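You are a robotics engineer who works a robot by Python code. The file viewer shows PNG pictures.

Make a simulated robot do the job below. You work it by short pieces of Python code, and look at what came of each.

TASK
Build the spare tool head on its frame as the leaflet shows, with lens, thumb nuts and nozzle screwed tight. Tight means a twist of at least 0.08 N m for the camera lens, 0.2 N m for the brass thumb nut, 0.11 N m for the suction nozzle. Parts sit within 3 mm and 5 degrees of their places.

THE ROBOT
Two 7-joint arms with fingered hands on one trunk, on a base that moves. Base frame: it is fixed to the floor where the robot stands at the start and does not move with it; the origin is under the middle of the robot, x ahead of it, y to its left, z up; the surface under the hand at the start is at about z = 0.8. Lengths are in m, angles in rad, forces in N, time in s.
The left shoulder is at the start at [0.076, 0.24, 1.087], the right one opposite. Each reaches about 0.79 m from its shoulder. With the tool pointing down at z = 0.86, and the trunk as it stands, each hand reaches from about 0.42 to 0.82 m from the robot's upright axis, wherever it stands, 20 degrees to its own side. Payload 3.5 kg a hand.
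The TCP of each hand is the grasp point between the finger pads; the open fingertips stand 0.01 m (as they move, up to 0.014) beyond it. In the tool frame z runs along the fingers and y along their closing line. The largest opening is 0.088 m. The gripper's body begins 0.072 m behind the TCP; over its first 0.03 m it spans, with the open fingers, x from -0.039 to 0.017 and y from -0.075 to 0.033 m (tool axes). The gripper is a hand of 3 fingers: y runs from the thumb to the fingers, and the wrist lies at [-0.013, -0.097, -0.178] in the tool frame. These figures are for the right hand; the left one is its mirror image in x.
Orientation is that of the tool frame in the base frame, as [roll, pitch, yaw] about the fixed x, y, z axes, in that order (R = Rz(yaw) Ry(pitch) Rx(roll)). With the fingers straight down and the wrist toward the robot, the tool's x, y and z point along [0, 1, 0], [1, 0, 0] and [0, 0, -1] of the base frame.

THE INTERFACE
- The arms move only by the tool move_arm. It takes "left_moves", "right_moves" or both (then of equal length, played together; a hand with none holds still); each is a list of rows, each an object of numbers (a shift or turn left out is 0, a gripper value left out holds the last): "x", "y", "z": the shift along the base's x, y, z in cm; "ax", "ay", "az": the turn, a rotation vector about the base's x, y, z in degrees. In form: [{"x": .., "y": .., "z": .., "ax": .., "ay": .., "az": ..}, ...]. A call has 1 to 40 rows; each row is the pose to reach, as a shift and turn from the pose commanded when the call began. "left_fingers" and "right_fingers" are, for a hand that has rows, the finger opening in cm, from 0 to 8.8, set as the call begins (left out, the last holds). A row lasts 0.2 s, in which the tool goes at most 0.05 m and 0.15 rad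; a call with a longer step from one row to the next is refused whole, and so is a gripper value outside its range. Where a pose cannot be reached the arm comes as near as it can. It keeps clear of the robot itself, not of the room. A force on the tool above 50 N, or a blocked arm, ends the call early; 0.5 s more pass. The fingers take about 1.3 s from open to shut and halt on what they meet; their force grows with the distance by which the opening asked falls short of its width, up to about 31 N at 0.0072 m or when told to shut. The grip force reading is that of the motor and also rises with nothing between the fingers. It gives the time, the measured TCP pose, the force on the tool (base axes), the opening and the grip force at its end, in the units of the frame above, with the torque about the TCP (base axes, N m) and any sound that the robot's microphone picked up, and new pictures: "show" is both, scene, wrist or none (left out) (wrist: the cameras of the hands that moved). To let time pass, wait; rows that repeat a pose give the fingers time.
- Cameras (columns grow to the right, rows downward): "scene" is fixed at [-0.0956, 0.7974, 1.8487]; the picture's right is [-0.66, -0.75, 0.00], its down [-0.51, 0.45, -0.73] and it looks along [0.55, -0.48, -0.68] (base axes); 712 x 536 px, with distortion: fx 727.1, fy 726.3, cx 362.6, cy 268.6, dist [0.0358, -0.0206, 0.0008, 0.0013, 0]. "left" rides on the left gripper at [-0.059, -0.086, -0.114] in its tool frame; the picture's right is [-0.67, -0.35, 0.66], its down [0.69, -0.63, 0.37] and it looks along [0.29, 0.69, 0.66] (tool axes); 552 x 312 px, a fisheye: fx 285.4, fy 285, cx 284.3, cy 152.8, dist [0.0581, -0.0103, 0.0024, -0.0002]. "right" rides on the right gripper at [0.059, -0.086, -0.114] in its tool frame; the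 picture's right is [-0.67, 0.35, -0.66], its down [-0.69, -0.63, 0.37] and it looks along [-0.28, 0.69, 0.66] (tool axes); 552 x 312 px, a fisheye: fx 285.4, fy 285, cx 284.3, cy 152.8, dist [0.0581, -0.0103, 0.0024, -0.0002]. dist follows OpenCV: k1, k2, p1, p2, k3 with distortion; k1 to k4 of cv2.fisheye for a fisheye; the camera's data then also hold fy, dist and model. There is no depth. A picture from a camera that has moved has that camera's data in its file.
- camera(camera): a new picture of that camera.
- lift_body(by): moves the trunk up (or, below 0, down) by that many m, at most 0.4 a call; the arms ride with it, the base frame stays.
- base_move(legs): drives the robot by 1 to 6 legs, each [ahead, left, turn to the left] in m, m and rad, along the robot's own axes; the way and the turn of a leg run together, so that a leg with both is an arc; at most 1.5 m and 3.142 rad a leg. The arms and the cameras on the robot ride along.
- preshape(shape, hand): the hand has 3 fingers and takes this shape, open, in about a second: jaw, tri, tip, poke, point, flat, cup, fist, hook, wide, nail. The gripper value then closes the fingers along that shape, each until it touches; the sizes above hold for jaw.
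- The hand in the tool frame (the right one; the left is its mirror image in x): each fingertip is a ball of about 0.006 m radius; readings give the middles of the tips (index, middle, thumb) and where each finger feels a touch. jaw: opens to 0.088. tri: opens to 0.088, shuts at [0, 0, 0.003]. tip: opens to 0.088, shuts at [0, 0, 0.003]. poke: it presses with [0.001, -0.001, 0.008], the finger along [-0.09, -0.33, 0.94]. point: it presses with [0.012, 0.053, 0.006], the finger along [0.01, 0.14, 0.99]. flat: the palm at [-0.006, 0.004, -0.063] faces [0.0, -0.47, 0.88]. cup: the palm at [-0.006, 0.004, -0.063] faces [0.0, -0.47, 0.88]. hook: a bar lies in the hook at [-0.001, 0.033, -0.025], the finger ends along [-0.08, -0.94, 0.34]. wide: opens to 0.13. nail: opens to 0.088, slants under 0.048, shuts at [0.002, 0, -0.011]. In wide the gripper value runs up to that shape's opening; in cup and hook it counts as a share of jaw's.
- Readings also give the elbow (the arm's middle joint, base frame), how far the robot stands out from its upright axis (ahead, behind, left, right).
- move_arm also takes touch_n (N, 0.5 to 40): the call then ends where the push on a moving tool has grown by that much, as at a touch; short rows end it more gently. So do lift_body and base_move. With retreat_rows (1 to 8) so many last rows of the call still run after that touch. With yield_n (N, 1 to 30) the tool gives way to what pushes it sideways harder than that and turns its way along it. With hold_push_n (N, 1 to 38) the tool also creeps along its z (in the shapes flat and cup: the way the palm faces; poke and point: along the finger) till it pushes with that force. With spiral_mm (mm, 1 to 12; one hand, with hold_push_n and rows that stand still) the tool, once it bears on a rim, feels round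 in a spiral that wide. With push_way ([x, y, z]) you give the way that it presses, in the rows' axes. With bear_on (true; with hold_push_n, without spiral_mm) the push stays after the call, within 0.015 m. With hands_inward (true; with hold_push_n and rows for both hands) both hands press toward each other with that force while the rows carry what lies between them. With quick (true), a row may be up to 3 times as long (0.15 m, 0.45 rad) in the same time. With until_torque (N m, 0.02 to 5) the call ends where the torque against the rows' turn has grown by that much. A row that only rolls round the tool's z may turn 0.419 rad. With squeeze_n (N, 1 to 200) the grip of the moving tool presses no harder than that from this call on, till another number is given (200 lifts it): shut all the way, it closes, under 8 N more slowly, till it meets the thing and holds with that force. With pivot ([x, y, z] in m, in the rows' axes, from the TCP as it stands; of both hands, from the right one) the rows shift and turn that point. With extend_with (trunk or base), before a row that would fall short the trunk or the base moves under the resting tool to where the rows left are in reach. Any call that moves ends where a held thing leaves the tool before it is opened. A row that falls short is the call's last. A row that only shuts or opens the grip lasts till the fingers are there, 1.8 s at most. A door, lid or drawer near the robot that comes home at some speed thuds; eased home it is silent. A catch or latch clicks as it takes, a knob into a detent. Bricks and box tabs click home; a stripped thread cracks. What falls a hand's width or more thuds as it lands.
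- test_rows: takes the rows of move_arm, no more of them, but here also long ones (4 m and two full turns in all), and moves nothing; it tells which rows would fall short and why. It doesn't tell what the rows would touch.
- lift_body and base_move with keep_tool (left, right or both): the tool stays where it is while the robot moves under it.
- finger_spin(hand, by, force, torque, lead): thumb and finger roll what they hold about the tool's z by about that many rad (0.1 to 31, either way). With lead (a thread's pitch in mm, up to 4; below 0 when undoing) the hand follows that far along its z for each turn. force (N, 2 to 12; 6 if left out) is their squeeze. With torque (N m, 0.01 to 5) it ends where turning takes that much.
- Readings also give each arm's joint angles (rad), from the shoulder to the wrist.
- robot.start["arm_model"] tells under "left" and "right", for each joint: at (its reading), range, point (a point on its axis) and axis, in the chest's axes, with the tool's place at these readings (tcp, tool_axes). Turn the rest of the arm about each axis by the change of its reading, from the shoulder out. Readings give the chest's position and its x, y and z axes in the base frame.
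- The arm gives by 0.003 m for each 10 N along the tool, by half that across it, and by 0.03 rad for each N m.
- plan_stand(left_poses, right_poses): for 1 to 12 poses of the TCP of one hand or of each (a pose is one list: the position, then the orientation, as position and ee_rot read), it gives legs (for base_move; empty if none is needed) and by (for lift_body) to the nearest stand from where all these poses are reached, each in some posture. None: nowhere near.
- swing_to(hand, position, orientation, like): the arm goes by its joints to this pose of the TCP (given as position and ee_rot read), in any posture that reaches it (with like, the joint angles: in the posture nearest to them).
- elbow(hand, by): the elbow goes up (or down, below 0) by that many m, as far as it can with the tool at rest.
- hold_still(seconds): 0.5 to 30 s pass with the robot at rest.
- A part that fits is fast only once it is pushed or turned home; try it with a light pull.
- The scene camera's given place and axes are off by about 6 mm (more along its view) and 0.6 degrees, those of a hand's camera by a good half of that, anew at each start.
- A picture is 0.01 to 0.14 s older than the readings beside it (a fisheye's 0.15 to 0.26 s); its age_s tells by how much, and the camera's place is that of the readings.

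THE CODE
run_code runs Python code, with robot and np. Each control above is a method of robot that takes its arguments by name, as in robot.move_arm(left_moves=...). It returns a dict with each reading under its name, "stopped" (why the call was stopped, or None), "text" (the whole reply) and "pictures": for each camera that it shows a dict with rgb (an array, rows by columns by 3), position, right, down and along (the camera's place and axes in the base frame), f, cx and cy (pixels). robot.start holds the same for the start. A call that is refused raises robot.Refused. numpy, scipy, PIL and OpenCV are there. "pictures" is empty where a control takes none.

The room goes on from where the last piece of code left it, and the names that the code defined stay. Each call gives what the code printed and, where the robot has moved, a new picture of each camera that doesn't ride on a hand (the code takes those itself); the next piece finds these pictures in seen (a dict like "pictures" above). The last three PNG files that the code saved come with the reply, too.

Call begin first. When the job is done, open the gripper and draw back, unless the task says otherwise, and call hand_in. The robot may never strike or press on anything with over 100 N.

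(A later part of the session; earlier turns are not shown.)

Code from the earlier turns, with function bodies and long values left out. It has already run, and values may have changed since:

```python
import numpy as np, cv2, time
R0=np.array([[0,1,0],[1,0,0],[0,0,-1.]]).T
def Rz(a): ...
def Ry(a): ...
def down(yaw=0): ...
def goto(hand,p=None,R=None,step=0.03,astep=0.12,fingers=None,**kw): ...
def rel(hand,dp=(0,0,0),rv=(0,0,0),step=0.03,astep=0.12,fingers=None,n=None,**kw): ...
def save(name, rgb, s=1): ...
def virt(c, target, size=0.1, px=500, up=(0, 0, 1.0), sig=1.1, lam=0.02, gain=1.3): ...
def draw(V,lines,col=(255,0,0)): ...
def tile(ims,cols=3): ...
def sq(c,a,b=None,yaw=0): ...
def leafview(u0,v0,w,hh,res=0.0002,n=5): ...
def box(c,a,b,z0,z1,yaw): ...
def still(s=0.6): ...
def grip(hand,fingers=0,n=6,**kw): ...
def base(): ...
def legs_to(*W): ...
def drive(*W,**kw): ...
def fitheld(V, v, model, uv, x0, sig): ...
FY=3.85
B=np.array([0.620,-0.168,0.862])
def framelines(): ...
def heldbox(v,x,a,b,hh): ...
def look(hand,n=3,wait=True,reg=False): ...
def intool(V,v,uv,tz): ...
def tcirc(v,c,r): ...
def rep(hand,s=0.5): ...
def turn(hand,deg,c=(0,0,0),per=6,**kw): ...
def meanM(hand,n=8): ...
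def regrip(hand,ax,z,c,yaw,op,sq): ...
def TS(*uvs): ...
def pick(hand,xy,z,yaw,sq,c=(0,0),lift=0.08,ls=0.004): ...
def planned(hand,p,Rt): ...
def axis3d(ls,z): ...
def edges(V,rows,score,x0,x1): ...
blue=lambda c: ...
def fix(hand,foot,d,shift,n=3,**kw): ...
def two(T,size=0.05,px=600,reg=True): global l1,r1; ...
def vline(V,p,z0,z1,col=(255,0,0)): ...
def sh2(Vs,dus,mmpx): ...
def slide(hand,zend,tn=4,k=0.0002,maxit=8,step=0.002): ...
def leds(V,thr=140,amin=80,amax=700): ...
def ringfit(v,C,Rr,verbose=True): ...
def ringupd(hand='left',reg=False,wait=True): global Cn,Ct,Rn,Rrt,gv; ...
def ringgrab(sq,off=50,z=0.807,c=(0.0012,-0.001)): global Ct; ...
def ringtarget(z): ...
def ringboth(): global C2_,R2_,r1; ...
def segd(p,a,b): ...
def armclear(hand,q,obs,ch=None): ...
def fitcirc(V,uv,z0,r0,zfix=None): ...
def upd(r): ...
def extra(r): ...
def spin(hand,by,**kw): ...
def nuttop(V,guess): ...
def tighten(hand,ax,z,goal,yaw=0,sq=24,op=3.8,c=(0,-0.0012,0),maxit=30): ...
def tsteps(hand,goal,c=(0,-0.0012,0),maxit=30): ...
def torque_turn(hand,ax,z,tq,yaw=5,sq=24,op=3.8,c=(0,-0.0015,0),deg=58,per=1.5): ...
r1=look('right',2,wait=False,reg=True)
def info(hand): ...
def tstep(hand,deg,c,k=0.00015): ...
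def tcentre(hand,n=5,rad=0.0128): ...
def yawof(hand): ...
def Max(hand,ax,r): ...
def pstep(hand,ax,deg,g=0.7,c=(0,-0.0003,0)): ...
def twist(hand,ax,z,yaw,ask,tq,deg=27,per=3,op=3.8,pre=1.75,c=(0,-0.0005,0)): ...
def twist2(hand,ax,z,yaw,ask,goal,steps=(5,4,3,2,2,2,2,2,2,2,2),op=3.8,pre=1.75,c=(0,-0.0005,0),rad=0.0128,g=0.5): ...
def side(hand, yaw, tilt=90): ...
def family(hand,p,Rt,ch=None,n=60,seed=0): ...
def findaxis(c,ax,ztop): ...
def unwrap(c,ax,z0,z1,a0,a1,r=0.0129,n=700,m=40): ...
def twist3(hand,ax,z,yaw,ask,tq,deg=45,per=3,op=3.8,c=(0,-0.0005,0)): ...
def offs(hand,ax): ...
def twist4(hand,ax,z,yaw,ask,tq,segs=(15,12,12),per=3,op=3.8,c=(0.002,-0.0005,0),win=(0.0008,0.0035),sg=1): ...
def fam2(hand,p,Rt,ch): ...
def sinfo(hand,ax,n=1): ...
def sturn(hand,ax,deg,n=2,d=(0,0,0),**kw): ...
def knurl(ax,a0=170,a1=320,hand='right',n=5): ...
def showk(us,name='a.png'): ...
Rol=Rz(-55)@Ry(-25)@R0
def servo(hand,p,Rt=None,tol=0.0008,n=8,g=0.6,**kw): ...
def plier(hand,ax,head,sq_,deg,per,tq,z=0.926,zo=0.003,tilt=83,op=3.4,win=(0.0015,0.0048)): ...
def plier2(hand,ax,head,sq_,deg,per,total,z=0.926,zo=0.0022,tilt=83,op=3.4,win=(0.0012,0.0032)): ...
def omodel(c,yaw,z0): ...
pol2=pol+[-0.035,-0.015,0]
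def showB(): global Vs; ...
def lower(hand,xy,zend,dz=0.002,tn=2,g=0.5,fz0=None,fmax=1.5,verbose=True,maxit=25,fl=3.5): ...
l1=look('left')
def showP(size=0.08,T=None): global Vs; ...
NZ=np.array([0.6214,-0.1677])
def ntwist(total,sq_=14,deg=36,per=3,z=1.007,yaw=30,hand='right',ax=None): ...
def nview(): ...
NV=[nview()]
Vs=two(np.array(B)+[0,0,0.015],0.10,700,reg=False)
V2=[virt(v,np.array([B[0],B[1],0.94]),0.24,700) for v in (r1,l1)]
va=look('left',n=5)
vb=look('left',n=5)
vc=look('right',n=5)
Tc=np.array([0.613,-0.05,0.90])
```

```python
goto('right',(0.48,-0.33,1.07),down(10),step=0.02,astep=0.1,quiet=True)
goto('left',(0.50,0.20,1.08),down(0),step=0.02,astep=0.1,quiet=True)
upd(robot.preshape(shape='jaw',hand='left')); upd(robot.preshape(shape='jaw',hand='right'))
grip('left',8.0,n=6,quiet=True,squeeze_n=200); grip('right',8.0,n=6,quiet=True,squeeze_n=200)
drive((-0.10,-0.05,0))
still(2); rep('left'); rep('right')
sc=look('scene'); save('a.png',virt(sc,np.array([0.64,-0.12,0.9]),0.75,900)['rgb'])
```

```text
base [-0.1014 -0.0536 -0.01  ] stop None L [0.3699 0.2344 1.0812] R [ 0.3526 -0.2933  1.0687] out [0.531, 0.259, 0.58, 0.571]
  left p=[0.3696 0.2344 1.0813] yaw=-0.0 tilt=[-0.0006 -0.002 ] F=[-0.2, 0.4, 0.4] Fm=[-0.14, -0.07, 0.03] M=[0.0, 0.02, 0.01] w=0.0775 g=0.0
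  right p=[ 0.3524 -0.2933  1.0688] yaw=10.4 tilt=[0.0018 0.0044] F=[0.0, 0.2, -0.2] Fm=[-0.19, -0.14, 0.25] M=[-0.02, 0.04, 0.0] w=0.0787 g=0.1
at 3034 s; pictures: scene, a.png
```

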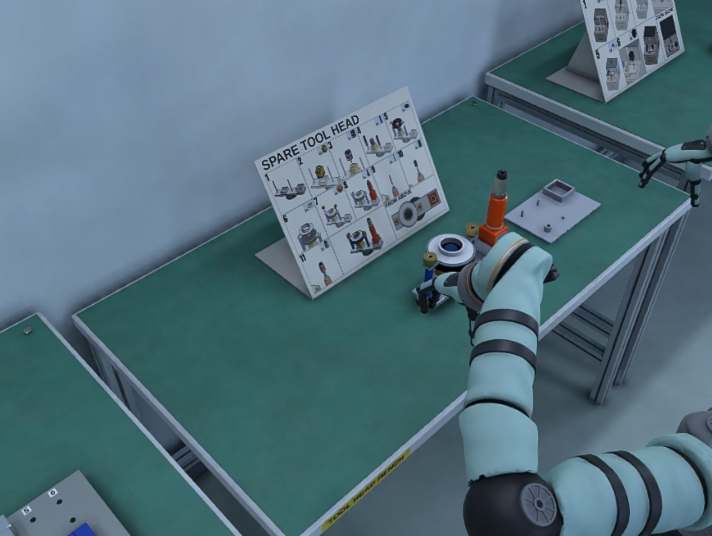

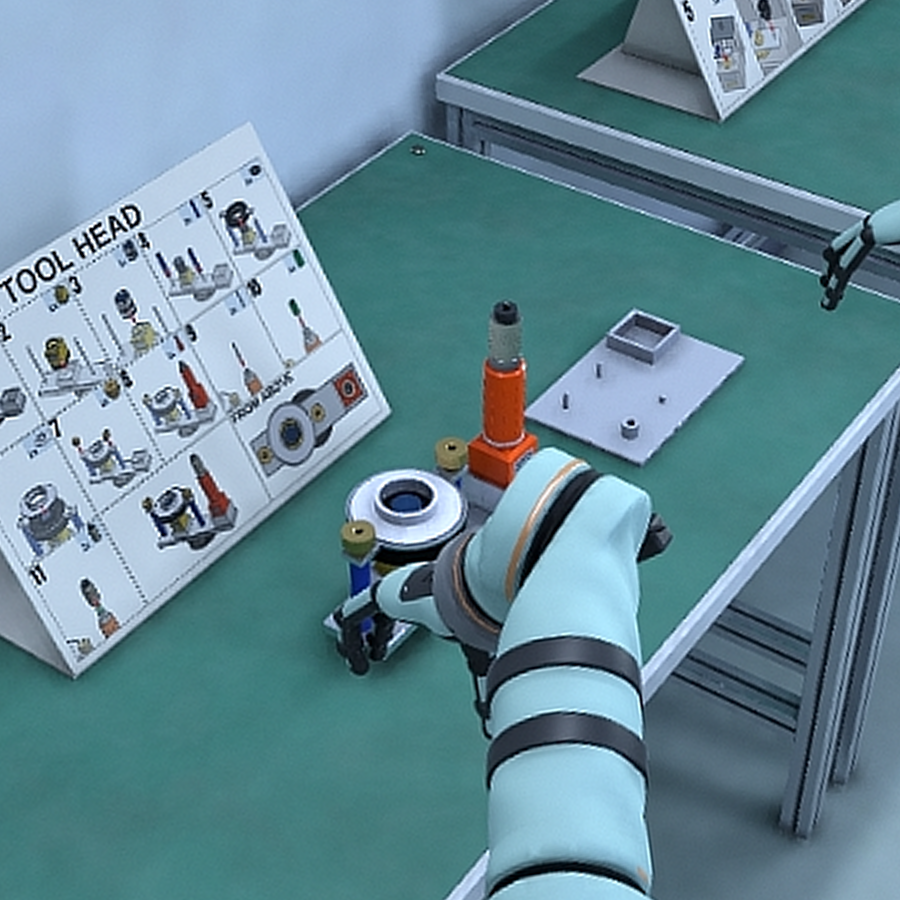

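Request:
hand_in()

```text
Handed in.
```

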